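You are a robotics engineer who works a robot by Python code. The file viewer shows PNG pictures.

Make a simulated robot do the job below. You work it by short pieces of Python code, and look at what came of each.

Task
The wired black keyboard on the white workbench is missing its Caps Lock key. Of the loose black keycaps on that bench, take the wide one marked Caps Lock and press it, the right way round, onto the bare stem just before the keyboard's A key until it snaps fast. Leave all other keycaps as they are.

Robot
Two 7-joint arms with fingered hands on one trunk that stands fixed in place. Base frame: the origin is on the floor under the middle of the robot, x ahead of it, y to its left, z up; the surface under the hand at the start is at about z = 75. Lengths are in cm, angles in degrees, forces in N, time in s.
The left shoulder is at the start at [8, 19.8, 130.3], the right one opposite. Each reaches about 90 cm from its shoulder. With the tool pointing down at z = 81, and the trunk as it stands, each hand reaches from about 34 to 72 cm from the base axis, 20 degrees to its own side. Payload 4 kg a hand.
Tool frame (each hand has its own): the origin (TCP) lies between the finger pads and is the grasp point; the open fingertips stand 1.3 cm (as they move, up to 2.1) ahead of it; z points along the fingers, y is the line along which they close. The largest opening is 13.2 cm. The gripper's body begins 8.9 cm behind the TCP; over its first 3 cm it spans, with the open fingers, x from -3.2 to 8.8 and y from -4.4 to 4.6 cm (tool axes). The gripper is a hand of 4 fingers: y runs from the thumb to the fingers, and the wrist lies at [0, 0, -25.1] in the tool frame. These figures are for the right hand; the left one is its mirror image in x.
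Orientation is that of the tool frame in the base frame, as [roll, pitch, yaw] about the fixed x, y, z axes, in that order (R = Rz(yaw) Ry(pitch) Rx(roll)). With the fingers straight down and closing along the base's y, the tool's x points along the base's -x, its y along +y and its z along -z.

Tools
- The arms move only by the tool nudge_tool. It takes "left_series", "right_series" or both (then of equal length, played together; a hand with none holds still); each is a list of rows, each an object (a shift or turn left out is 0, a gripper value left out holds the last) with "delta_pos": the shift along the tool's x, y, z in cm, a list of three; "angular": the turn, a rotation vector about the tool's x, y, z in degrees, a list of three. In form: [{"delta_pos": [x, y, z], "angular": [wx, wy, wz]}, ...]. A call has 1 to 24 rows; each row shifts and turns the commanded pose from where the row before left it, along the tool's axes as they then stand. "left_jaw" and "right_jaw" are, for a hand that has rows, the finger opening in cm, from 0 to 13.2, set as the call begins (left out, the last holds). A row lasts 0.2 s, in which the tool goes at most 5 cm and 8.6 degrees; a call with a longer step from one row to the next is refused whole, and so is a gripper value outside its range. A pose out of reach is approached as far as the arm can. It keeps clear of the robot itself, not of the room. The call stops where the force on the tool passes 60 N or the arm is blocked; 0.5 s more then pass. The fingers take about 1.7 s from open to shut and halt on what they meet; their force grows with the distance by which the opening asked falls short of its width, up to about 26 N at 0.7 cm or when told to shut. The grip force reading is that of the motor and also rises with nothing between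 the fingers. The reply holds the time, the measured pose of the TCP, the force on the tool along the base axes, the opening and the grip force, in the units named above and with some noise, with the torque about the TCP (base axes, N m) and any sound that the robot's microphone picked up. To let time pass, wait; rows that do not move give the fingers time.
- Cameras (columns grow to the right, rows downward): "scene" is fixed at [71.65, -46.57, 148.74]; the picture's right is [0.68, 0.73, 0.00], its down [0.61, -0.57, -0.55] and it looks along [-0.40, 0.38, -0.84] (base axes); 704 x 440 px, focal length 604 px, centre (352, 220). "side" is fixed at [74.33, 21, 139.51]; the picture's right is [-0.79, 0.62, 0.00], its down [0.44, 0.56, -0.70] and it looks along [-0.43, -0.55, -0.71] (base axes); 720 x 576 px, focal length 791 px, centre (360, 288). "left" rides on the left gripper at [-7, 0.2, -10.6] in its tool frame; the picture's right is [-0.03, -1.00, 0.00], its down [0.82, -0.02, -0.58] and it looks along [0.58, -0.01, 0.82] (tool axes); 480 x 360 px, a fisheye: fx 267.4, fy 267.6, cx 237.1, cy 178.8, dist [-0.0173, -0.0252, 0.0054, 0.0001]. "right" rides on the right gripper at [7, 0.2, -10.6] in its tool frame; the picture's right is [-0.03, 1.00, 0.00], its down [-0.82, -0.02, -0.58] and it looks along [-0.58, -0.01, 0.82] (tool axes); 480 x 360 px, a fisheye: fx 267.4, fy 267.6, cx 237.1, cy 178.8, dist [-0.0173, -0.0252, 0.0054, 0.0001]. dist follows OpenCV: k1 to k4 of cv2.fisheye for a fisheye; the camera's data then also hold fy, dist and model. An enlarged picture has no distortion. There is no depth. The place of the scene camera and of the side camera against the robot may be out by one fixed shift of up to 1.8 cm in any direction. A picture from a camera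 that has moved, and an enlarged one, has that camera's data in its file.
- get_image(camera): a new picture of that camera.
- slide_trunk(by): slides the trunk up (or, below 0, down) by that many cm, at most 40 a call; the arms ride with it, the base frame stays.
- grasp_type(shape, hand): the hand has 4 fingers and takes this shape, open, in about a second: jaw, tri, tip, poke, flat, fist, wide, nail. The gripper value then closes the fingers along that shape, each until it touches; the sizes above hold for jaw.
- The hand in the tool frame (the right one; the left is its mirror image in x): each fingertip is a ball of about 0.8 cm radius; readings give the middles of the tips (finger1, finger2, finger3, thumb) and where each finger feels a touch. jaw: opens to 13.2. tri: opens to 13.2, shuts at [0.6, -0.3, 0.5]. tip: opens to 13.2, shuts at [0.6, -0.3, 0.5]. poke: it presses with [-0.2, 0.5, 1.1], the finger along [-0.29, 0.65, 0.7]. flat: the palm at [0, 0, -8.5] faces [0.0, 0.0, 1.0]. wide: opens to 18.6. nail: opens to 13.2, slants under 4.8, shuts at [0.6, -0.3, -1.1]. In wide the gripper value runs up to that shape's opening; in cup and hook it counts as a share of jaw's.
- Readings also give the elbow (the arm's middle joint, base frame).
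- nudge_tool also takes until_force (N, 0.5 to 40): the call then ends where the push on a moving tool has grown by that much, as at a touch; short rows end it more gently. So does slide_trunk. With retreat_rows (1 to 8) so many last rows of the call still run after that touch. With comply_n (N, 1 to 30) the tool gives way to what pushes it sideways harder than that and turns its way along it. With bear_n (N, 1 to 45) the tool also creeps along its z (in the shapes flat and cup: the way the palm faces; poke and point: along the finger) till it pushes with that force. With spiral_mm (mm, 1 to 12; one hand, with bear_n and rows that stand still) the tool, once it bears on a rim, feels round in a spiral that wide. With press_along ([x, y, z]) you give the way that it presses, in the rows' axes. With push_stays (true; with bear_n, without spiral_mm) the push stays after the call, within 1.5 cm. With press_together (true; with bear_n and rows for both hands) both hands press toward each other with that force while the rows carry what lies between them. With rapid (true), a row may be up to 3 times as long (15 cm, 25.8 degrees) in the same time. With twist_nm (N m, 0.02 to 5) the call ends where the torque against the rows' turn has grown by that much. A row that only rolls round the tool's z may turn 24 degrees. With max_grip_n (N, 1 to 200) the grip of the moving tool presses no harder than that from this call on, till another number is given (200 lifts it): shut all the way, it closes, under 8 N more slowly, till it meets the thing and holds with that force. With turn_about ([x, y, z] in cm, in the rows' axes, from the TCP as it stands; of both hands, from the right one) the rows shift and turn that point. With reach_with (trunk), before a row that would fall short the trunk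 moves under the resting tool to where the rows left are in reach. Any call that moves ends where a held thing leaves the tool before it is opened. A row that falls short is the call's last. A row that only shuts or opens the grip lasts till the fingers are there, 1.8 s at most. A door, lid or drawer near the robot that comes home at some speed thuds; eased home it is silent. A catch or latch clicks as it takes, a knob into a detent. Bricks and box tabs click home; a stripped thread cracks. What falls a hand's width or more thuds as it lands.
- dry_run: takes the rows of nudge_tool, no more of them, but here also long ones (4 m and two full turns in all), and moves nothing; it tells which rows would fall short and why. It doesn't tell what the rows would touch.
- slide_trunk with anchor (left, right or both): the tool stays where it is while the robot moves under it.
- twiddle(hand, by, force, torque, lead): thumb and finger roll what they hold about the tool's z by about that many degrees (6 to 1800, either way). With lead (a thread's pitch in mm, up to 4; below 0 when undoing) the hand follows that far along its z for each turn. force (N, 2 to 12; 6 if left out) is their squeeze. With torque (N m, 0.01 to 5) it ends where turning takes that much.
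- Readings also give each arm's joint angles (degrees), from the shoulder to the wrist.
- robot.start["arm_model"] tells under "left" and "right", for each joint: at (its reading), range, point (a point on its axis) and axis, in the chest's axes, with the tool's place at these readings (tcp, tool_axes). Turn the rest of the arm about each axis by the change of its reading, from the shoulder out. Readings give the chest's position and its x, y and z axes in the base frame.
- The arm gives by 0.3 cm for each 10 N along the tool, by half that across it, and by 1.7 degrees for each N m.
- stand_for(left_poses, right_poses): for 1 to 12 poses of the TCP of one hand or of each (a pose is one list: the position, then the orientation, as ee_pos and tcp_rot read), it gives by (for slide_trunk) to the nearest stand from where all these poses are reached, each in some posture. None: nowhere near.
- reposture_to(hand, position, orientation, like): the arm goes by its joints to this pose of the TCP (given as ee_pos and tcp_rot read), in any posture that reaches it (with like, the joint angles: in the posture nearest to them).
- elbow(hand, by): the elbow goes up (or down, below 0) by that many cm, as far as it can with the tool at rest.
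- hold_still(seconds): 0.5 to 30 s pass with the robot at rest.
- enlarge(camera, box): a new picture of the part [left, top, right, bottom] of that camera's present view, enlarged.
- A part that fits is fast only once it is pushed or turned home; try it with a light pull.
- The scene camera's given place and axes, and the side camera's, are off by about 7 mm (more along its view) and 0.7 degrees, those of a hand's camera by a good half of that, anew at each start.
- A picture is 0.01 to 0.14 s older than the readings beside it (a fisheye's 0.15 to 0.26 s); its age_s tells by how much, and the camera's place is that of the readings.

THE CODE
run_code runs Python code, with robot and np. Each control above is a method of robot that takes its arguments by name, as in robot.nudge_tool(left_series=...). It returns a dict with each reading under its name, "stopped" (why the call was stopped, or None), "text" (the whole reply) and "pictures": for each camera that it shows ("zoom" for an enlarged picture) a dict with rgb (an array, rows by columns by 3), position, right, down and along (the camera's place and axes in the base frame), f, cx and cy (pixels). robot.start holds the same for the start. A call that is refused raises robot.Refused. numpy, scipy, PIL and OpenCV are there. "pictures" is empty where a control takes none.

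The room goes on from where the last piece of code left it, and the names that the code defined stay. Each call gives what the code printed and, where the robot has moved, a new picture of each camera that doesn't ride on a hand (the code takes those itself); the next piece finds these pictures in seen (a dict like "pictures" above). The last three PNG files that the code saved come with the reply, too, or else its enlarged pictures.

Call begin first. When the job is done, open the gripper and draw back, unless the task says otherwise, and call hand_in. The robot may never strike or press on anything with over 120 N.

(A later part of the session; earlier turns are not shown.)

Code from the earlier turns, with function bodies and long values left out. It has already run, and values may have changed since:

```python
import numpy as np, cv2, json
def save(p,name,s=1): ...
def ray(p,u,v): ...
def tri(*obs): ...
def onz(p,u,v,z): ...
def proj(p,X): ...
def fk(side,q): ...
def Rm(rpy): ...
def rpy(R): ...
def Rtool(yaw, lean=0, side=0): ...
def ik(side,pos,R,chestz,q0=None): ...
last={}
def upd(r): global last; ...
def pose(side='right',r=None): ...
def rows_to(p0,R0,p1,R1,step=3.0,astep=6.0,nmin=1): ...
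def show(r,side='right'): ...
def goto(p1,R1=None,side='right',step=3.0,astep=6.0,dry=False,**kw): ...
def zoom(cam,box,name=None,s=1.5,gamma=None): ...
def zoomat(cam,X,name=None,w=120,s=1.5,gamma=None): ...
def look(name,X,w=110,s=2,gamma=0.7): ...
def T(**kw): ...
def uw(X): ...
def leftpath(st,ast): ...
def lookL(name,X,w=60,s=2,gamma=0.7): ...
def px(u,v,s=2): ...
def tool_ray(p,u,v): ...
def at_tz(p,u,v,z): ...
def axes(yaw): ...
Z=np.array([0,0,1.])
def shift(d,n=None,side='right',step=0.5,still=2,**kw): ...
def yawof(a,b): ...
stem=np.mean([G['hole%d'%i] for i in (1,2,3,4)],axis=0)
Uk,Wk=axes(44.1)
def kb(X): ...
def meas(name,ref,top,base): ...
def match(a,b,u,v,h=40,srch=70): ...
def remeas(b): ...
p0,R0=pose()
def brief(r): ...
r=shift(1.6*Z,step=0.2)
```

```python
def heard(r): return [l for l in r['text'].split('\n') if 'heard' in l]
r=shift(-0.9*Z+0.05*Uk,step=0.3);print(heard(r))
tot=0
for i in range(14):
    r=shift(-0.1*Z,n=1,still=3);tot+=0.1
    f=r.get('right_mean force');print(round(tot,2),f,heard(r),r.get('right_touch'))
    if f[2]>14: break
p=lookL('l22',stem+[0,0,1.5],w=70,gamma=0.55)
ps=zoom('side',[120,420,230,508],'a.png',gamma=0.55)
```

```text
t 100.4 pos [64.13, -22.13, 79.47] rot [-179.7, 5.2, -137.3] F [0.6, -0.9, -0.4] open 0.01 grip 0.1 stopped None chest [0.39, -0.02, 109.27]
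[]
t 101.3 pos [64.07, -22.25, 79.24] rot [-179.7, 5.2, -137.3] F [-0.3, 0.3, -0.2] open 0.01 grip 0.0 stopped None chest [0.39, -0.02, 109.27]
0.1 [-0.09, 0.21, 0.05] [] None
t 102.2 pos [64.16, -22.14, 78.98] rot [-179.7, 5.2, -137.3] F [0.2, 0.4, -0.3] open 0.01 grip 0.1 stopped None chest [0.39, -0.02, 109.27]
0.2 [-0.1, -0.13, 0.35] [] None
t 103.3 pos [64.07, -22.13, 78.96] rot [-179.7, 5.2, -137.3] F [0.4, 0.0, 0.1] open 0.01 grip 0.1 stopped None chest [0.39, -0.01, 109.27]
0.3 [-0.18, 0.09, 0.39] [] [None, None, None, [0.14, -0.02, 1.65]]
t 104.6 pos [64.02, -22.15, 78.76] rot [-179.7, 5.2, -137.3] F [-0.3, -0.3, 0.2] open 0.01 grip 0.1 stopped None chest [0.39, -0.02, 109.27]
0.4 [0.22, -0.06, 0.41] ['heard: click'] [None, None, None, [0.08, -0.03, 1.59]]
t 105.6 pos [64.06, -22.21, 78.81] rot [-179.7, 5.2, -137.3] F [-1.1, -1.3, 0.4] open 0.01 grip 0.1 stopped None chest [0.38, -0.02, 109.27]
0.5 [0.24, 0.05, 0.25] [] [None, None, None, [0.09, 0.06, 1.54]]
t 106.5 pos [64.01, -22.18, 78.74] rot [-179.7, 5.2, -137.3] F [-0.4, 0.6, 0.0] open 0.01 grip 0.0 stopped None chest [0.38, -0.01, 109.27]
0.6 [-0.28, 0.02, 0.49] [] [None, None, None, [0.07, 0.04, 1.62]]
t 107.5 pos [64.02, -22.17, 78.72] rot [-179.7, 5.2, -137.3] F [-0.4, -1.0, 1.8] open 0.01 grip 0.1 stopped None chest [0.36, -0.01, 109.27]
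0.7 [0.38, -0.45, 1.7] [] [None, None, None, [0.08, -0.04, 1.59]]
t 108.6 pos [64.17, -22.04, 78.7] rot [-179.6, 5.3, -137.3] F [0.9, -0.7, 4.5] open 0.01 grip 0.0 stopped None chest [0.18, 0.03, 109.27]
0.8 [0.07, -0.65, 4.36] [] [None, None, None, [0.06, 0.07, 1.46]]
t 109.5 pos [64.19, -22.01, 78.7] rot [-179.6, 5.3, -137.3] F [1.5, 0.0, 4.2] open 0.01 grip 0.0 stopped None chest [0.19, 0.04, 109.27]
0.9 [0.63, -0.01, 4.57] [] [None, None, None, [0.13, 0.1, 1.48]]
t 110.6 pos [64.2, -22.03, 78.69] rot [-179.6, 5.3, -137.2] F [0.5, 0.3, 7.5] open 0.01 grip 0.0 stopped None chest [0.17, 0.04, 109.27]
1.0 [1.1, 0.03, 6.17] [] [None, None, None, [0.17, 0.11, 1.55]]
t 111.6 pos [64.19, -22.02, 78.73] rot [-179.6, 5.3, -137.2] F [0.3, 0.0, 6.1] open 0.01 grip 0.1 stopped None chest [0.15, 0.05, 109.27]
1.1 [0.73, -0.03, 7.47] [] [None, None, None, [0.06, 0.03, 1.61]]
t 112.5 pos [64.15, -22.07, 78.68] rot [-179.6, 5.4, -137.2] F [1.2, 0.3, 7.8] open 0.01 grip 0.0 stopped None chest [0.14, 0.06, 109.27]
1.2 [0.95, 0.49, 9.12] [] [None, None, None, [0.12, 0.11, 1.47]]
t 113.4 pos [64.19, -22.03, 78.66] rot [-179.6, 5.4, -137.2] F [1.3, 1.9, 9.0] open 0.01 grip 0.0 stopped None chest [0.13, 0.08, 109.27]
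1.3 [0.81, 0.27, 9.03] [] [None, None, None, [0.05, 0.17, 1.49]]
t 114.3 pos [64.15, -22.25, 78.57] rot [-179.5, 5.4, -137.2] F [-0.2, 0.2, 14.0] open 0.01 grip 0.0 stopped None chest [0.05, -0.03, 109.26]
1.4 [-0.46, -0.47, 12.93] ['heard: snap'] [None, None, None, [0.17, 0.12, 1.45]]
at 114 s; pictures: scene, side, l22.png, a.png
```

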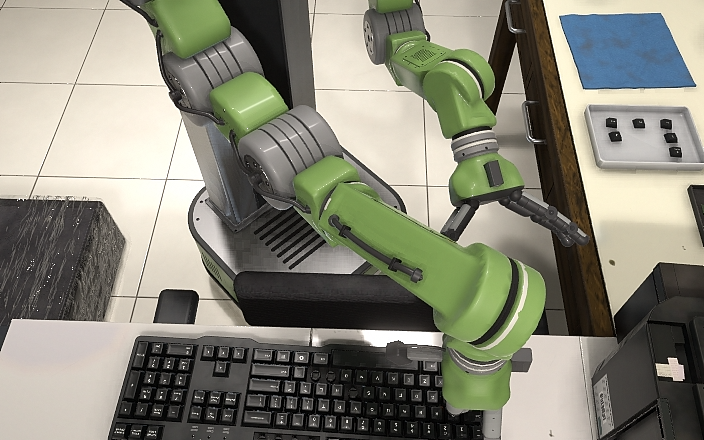

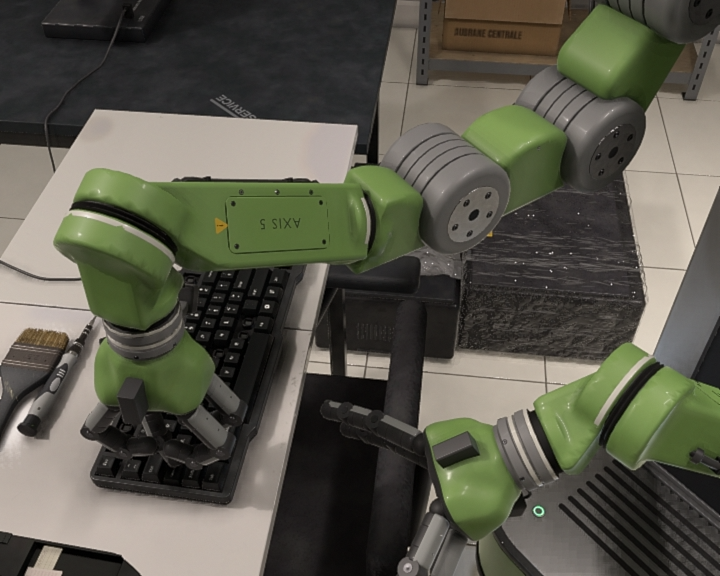

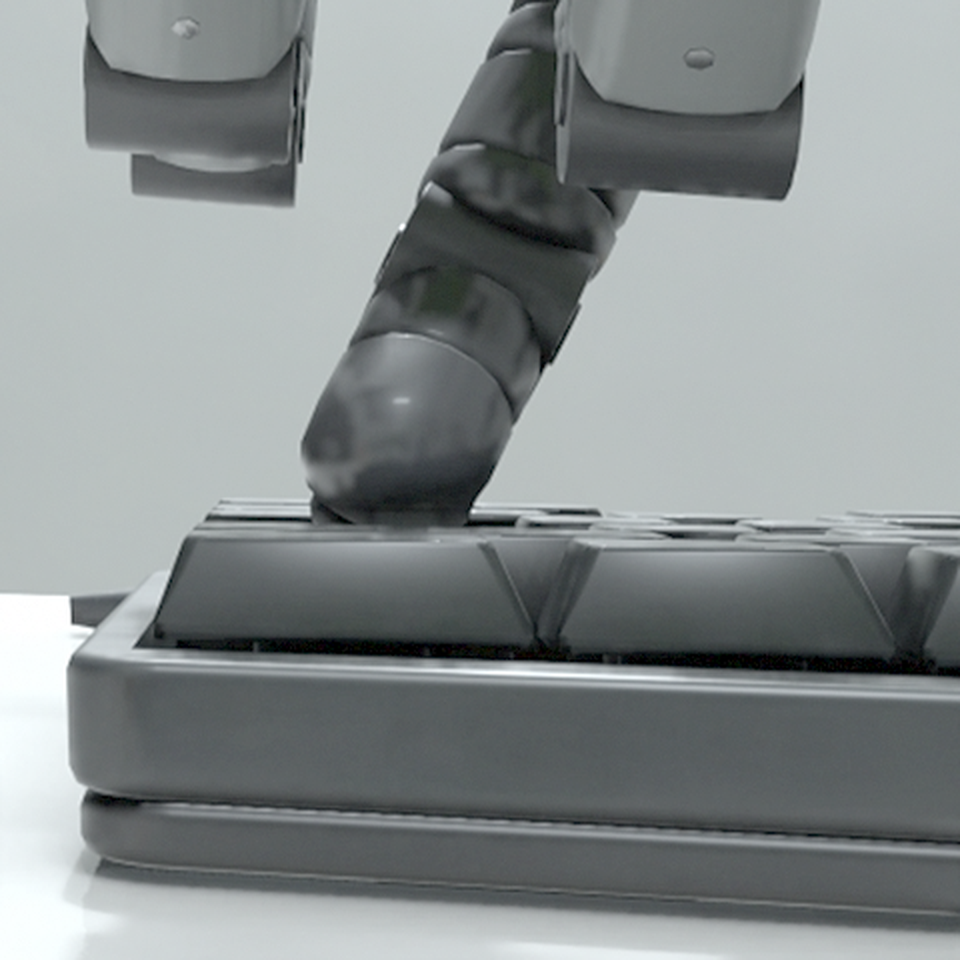

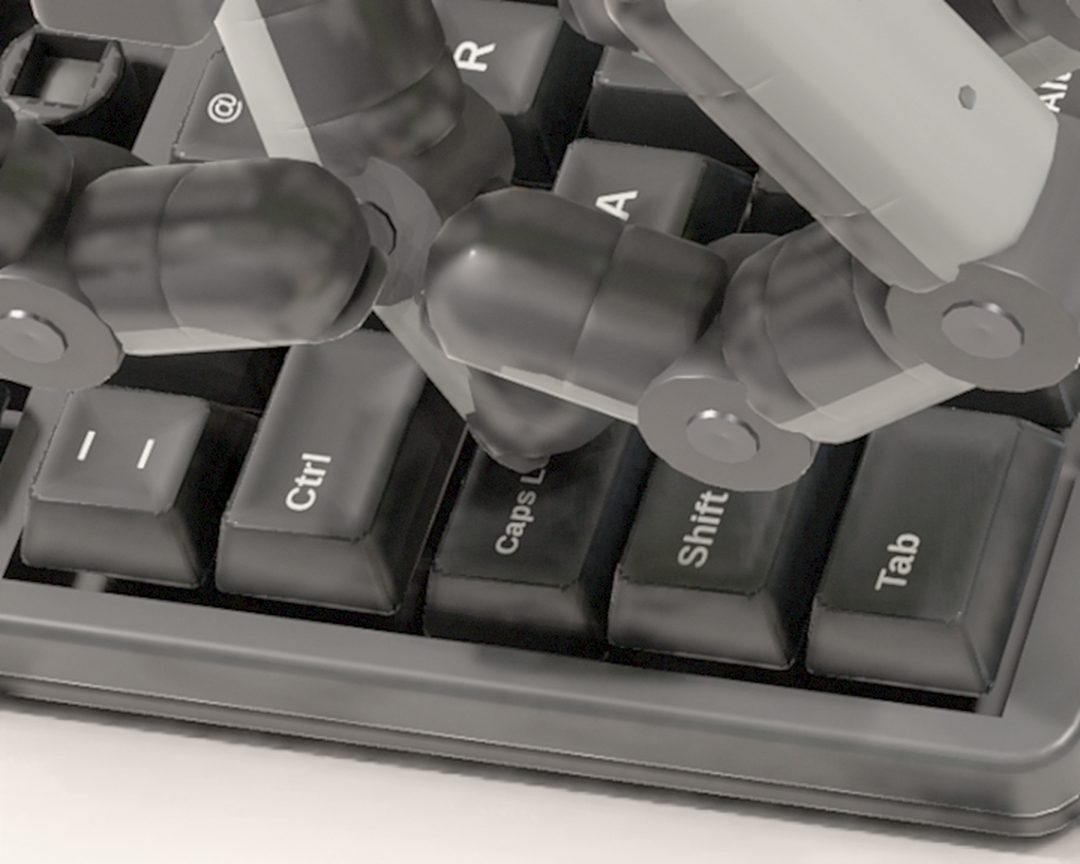

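```python
r=shift(2.0*Z,step=0.2);print(heard(r))
r=shift(4.0*Z,step=1.0);print(heard(r))
upd(robot.hold_still(seconds=0.8));brief(last)
look('k3',stem+[0,0,0.7],w=110,gamma=0.5)
p=lookL('l23',stem+[0,0,1.0],w=70,gamma=0.55)
ps=zoom('side',[120,420,230,508],'a.png',gamma=0.55)
```

```text
t 116.8 pos [64.05, -22.22, 80.0] rot [-179.7, 5.2, -137.2] F [0.1, 0.7, -1.1] open 0.01 grip 0.0 stopped None chest [0.27, -0.08, 109.25]
[]
t 118.1 pos [63.87, -22.21, 83.9] rot [-179.7, 5.2, -137.2] F [0.2, 0.6, 0.6] open 0.01 grip 0.1 stopped None chest [0.27, -0.08, 109.25]
[]
['t: 118.9', 'right_ee_pos: [63.86, -22.2, 83.88]', 'right_tcp_rot: [-179.7, 5.2, -137.2]', 'right_contact_force: [0.9, 0.2, 0.2]', 'right_mean force: [0.18, -0.18, 0.15]', 'right_moment: [0.0, 0.0, 0.02]', 'right_opening: 0.01', 'right_grip_force: 0.0', 'right_fingertips: [[1.83, 1.09, -3.35], [-1.8, 1.15, -3.25], [-1.81, -1.07, -3.32], [0.01, -0.01, 0.53]]']
at 119 s; pictures: scene, side, k3.png, l23.png, a.png
```

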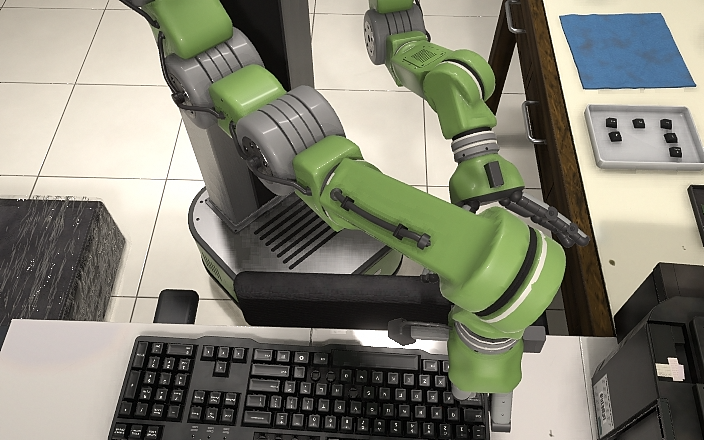

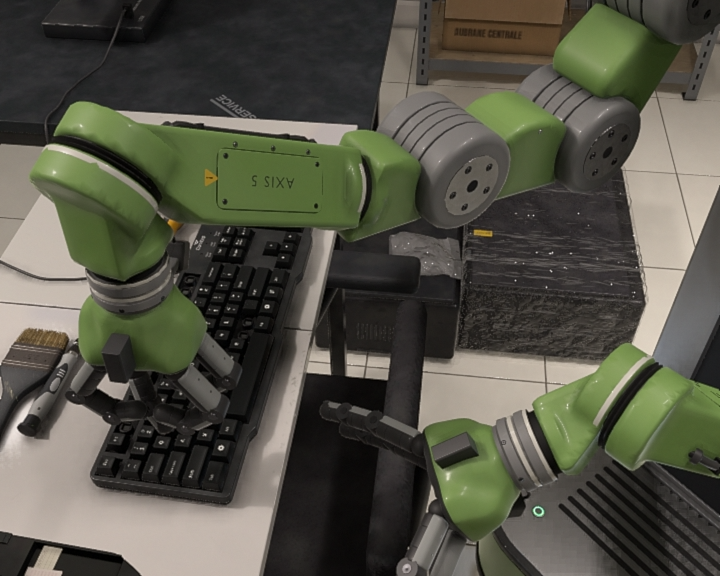

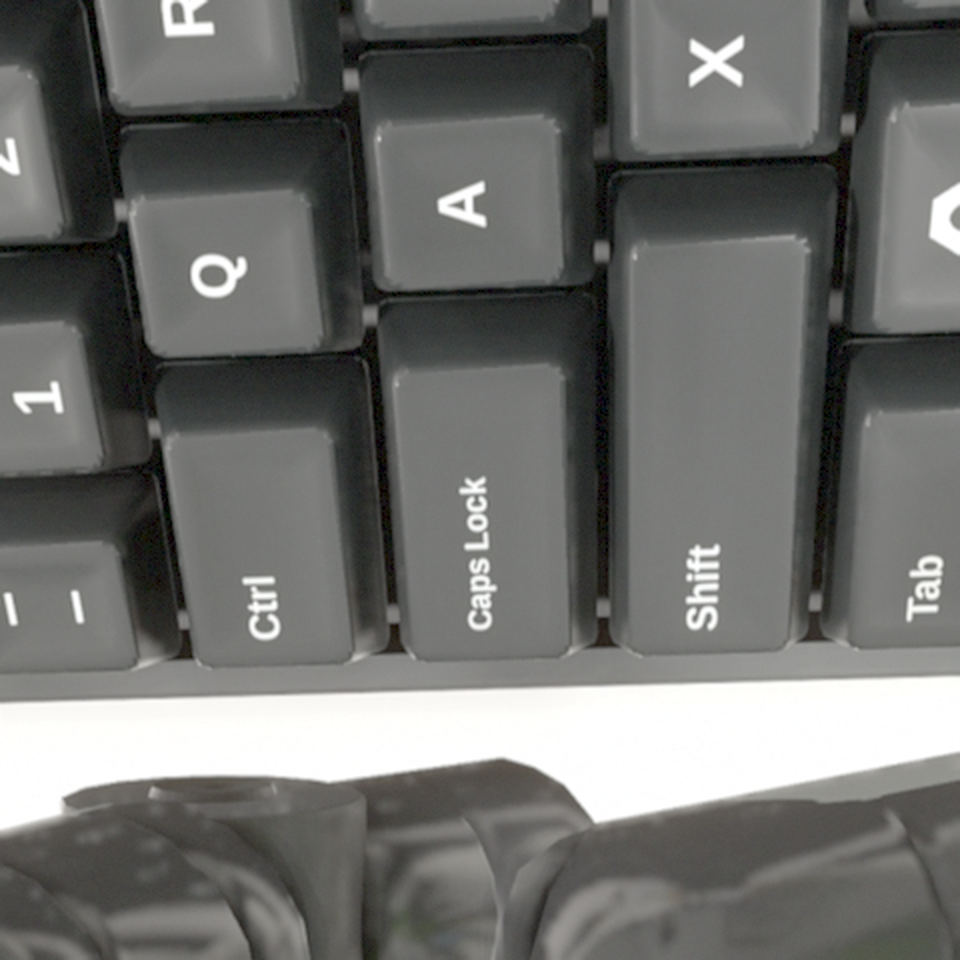

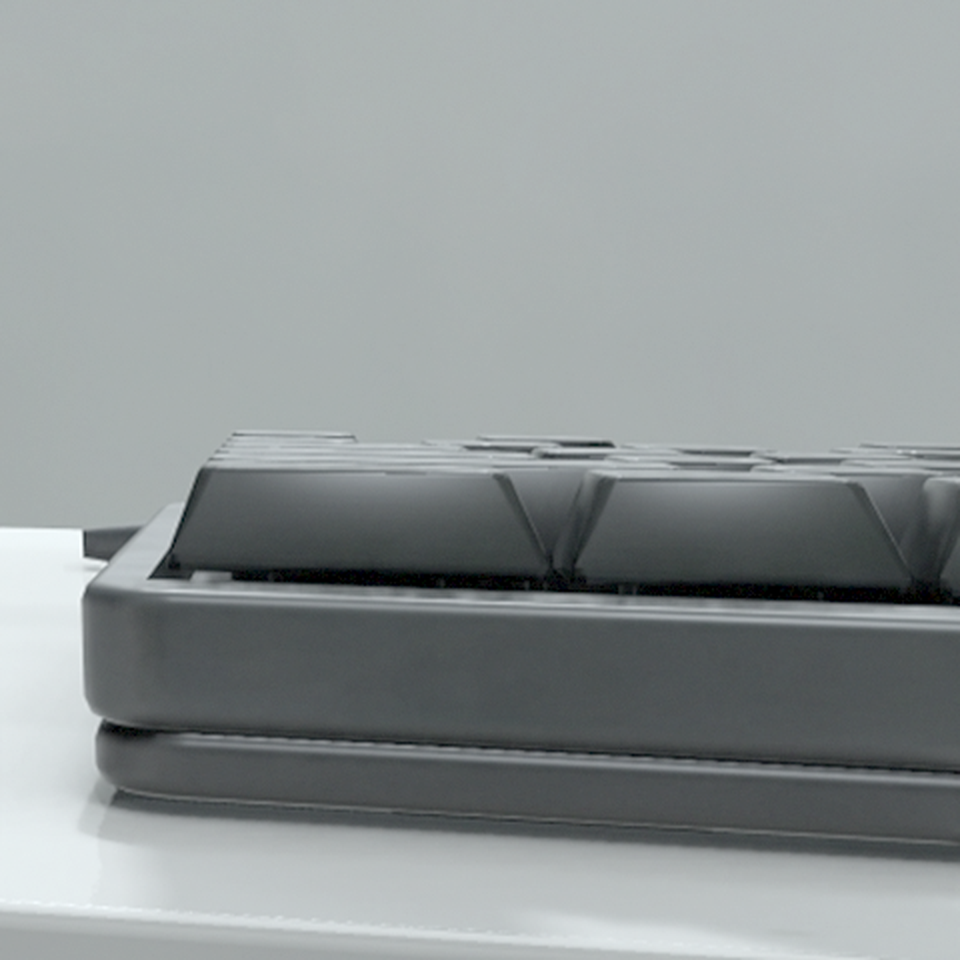

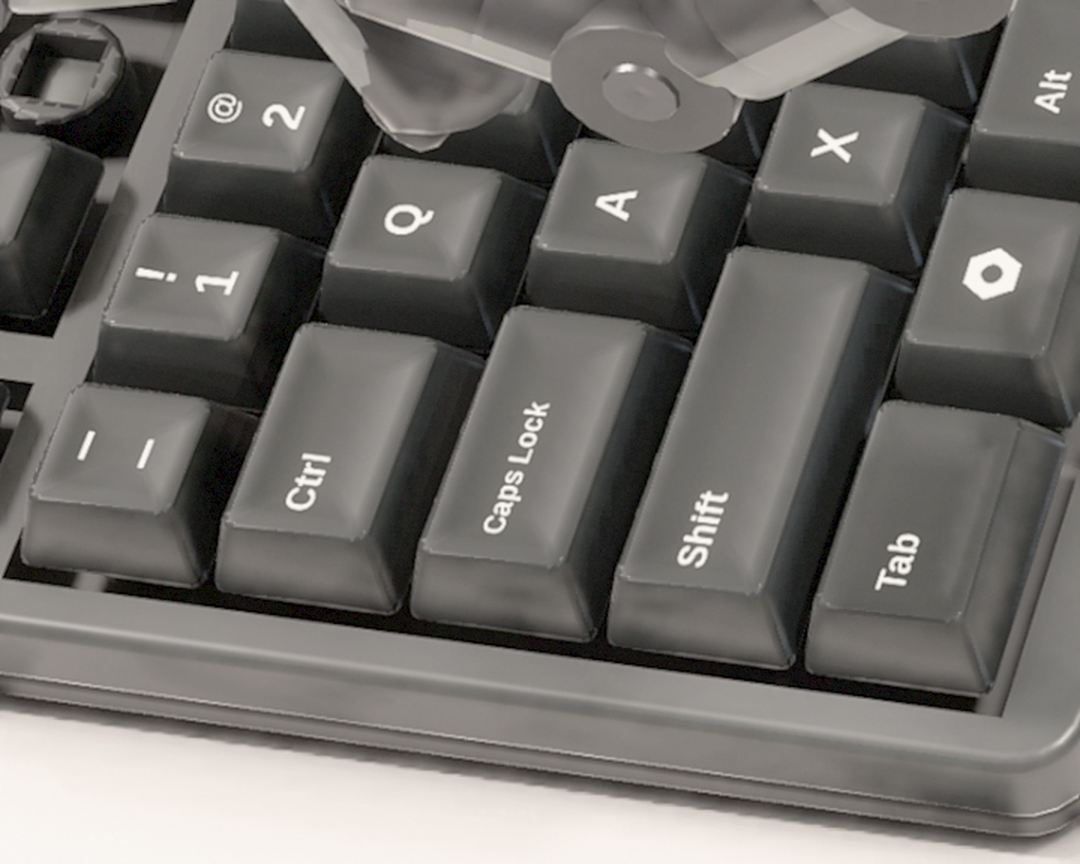

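```python
r=upd(robot.slide_trunk(by=18));show(r);show(r,'left')
p0,R0=pose()
r=goto([42,-33,99],Rtool(30,5),step=3)
r=upd(robot.grasp_type(shape='jaw',hand='right'))
r=upd(robot.grasp_type(shape='jaw',hand='left'))
pL,RL=pose('left')
r=goto(pL+np.array([-5,5,3]),RL,side='left',step=2)
upd(robot.hold_still(seconds=1));show(last);show(last,'left')
zoom('scene',[420,350,564,440],'a.png',gamma=0.7)
zoom('side',[0,160,400,576],'b.png',gamma=0.7)
```

```text
t 122.1 pos [63.98, -22.3, 101.74] rot [-179.7, 5.2, -137.2] F [0.3, 1.1, 0.1] open 0.01 grip 0.1 stopped None chest [0.33, -0.04, 126.98]
t 122.1 pos [56.51, -6.21, 97.6] rot [180.0, -62.9, -28.0] F [-0.5, -0.2, 0.0] open 18.6 grip 0.1 stopped None chest [0.33, -0.04, 126.98]
t 123.8 pos [50.08, -29.26, 100.21] rot [-179.8, 5.2, -145.4] F [-1.2, 0.4, -0.3] open 0.01 grip 0.0 stopped None chest [0.2, -0.01, 127.42]
t 126.8 pos [51.56, -1.46, 100.89] rot [179.9, -63.1, -28.0] F [-0.1, 0.5, -1.2] open 13.21 grip 0.0 stopped None chest [0.16, 0.04, 127.4]
t 127.8 pos [50.16, -29.13, 100.07] rot [-179.8, 4.9, -145.4] F [-0.8, -0.4, -0.3] open 13.18 grip 0.0 stopped None chest [0.21, 0.01, 127.4]
t 127.8 pos [51.7, -1.53, 100.78] rot [179.9, -63.1, -27.9] F [0.1, -0.6, -0.4] open 13.21 grip 0.0 stopped None chest [0.21, 0.01, 127.4]
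at 128 s; pictures: scene, side, a.png, b.png
```

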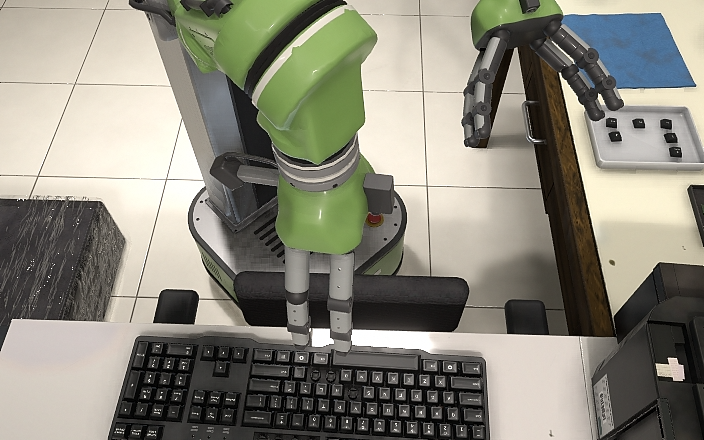

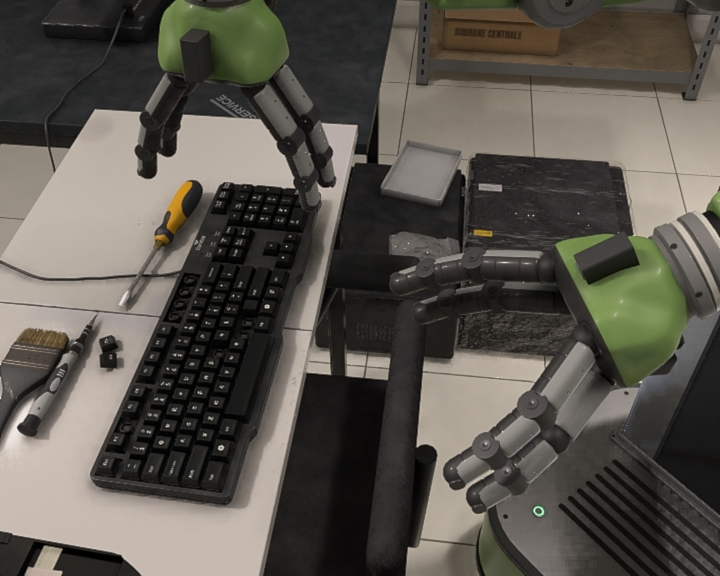

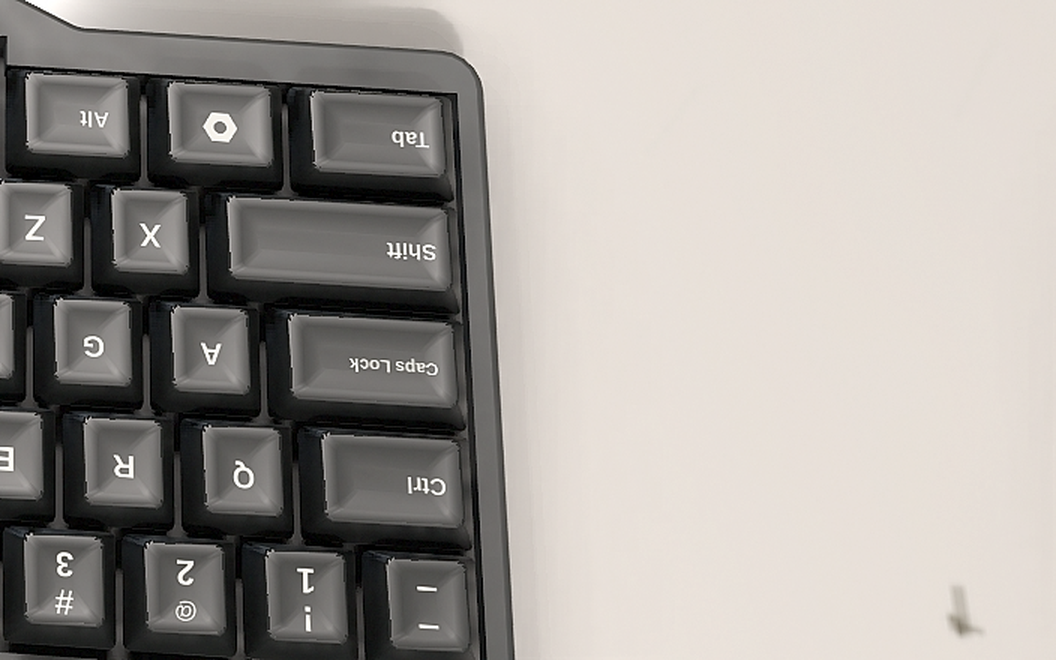

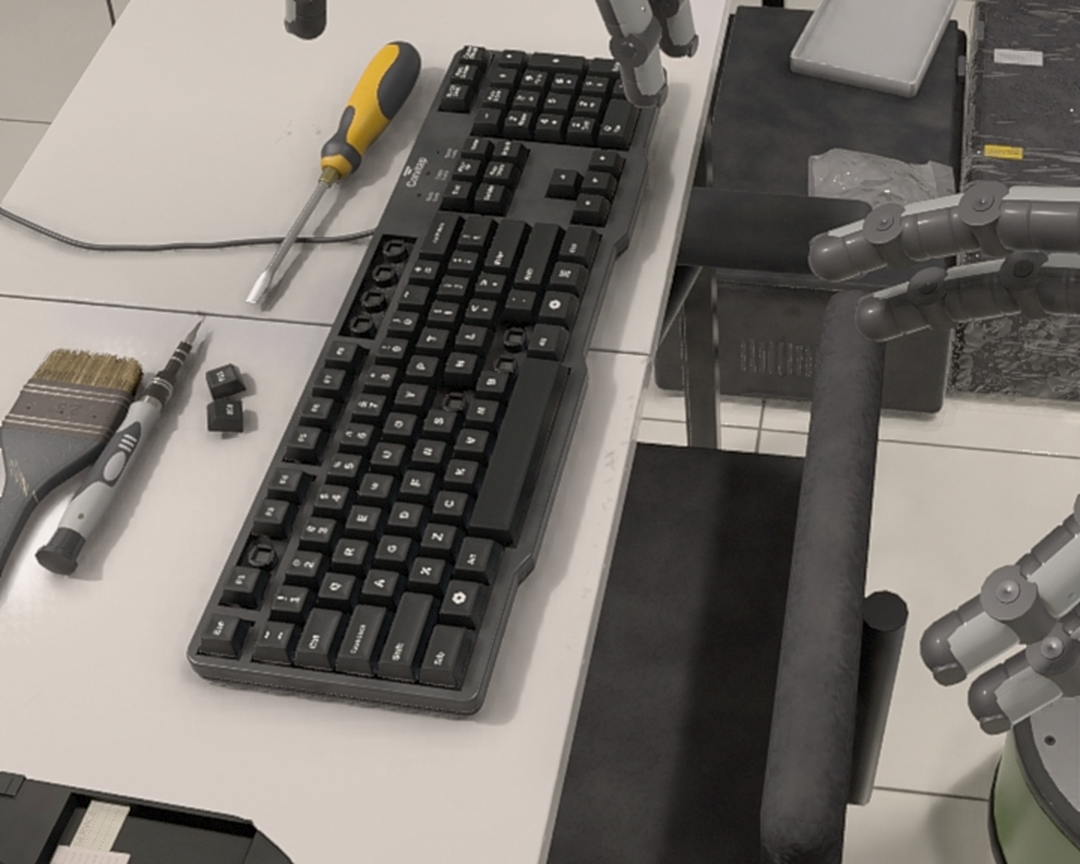

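Request:
hand_in()

```text
Handed in.
```

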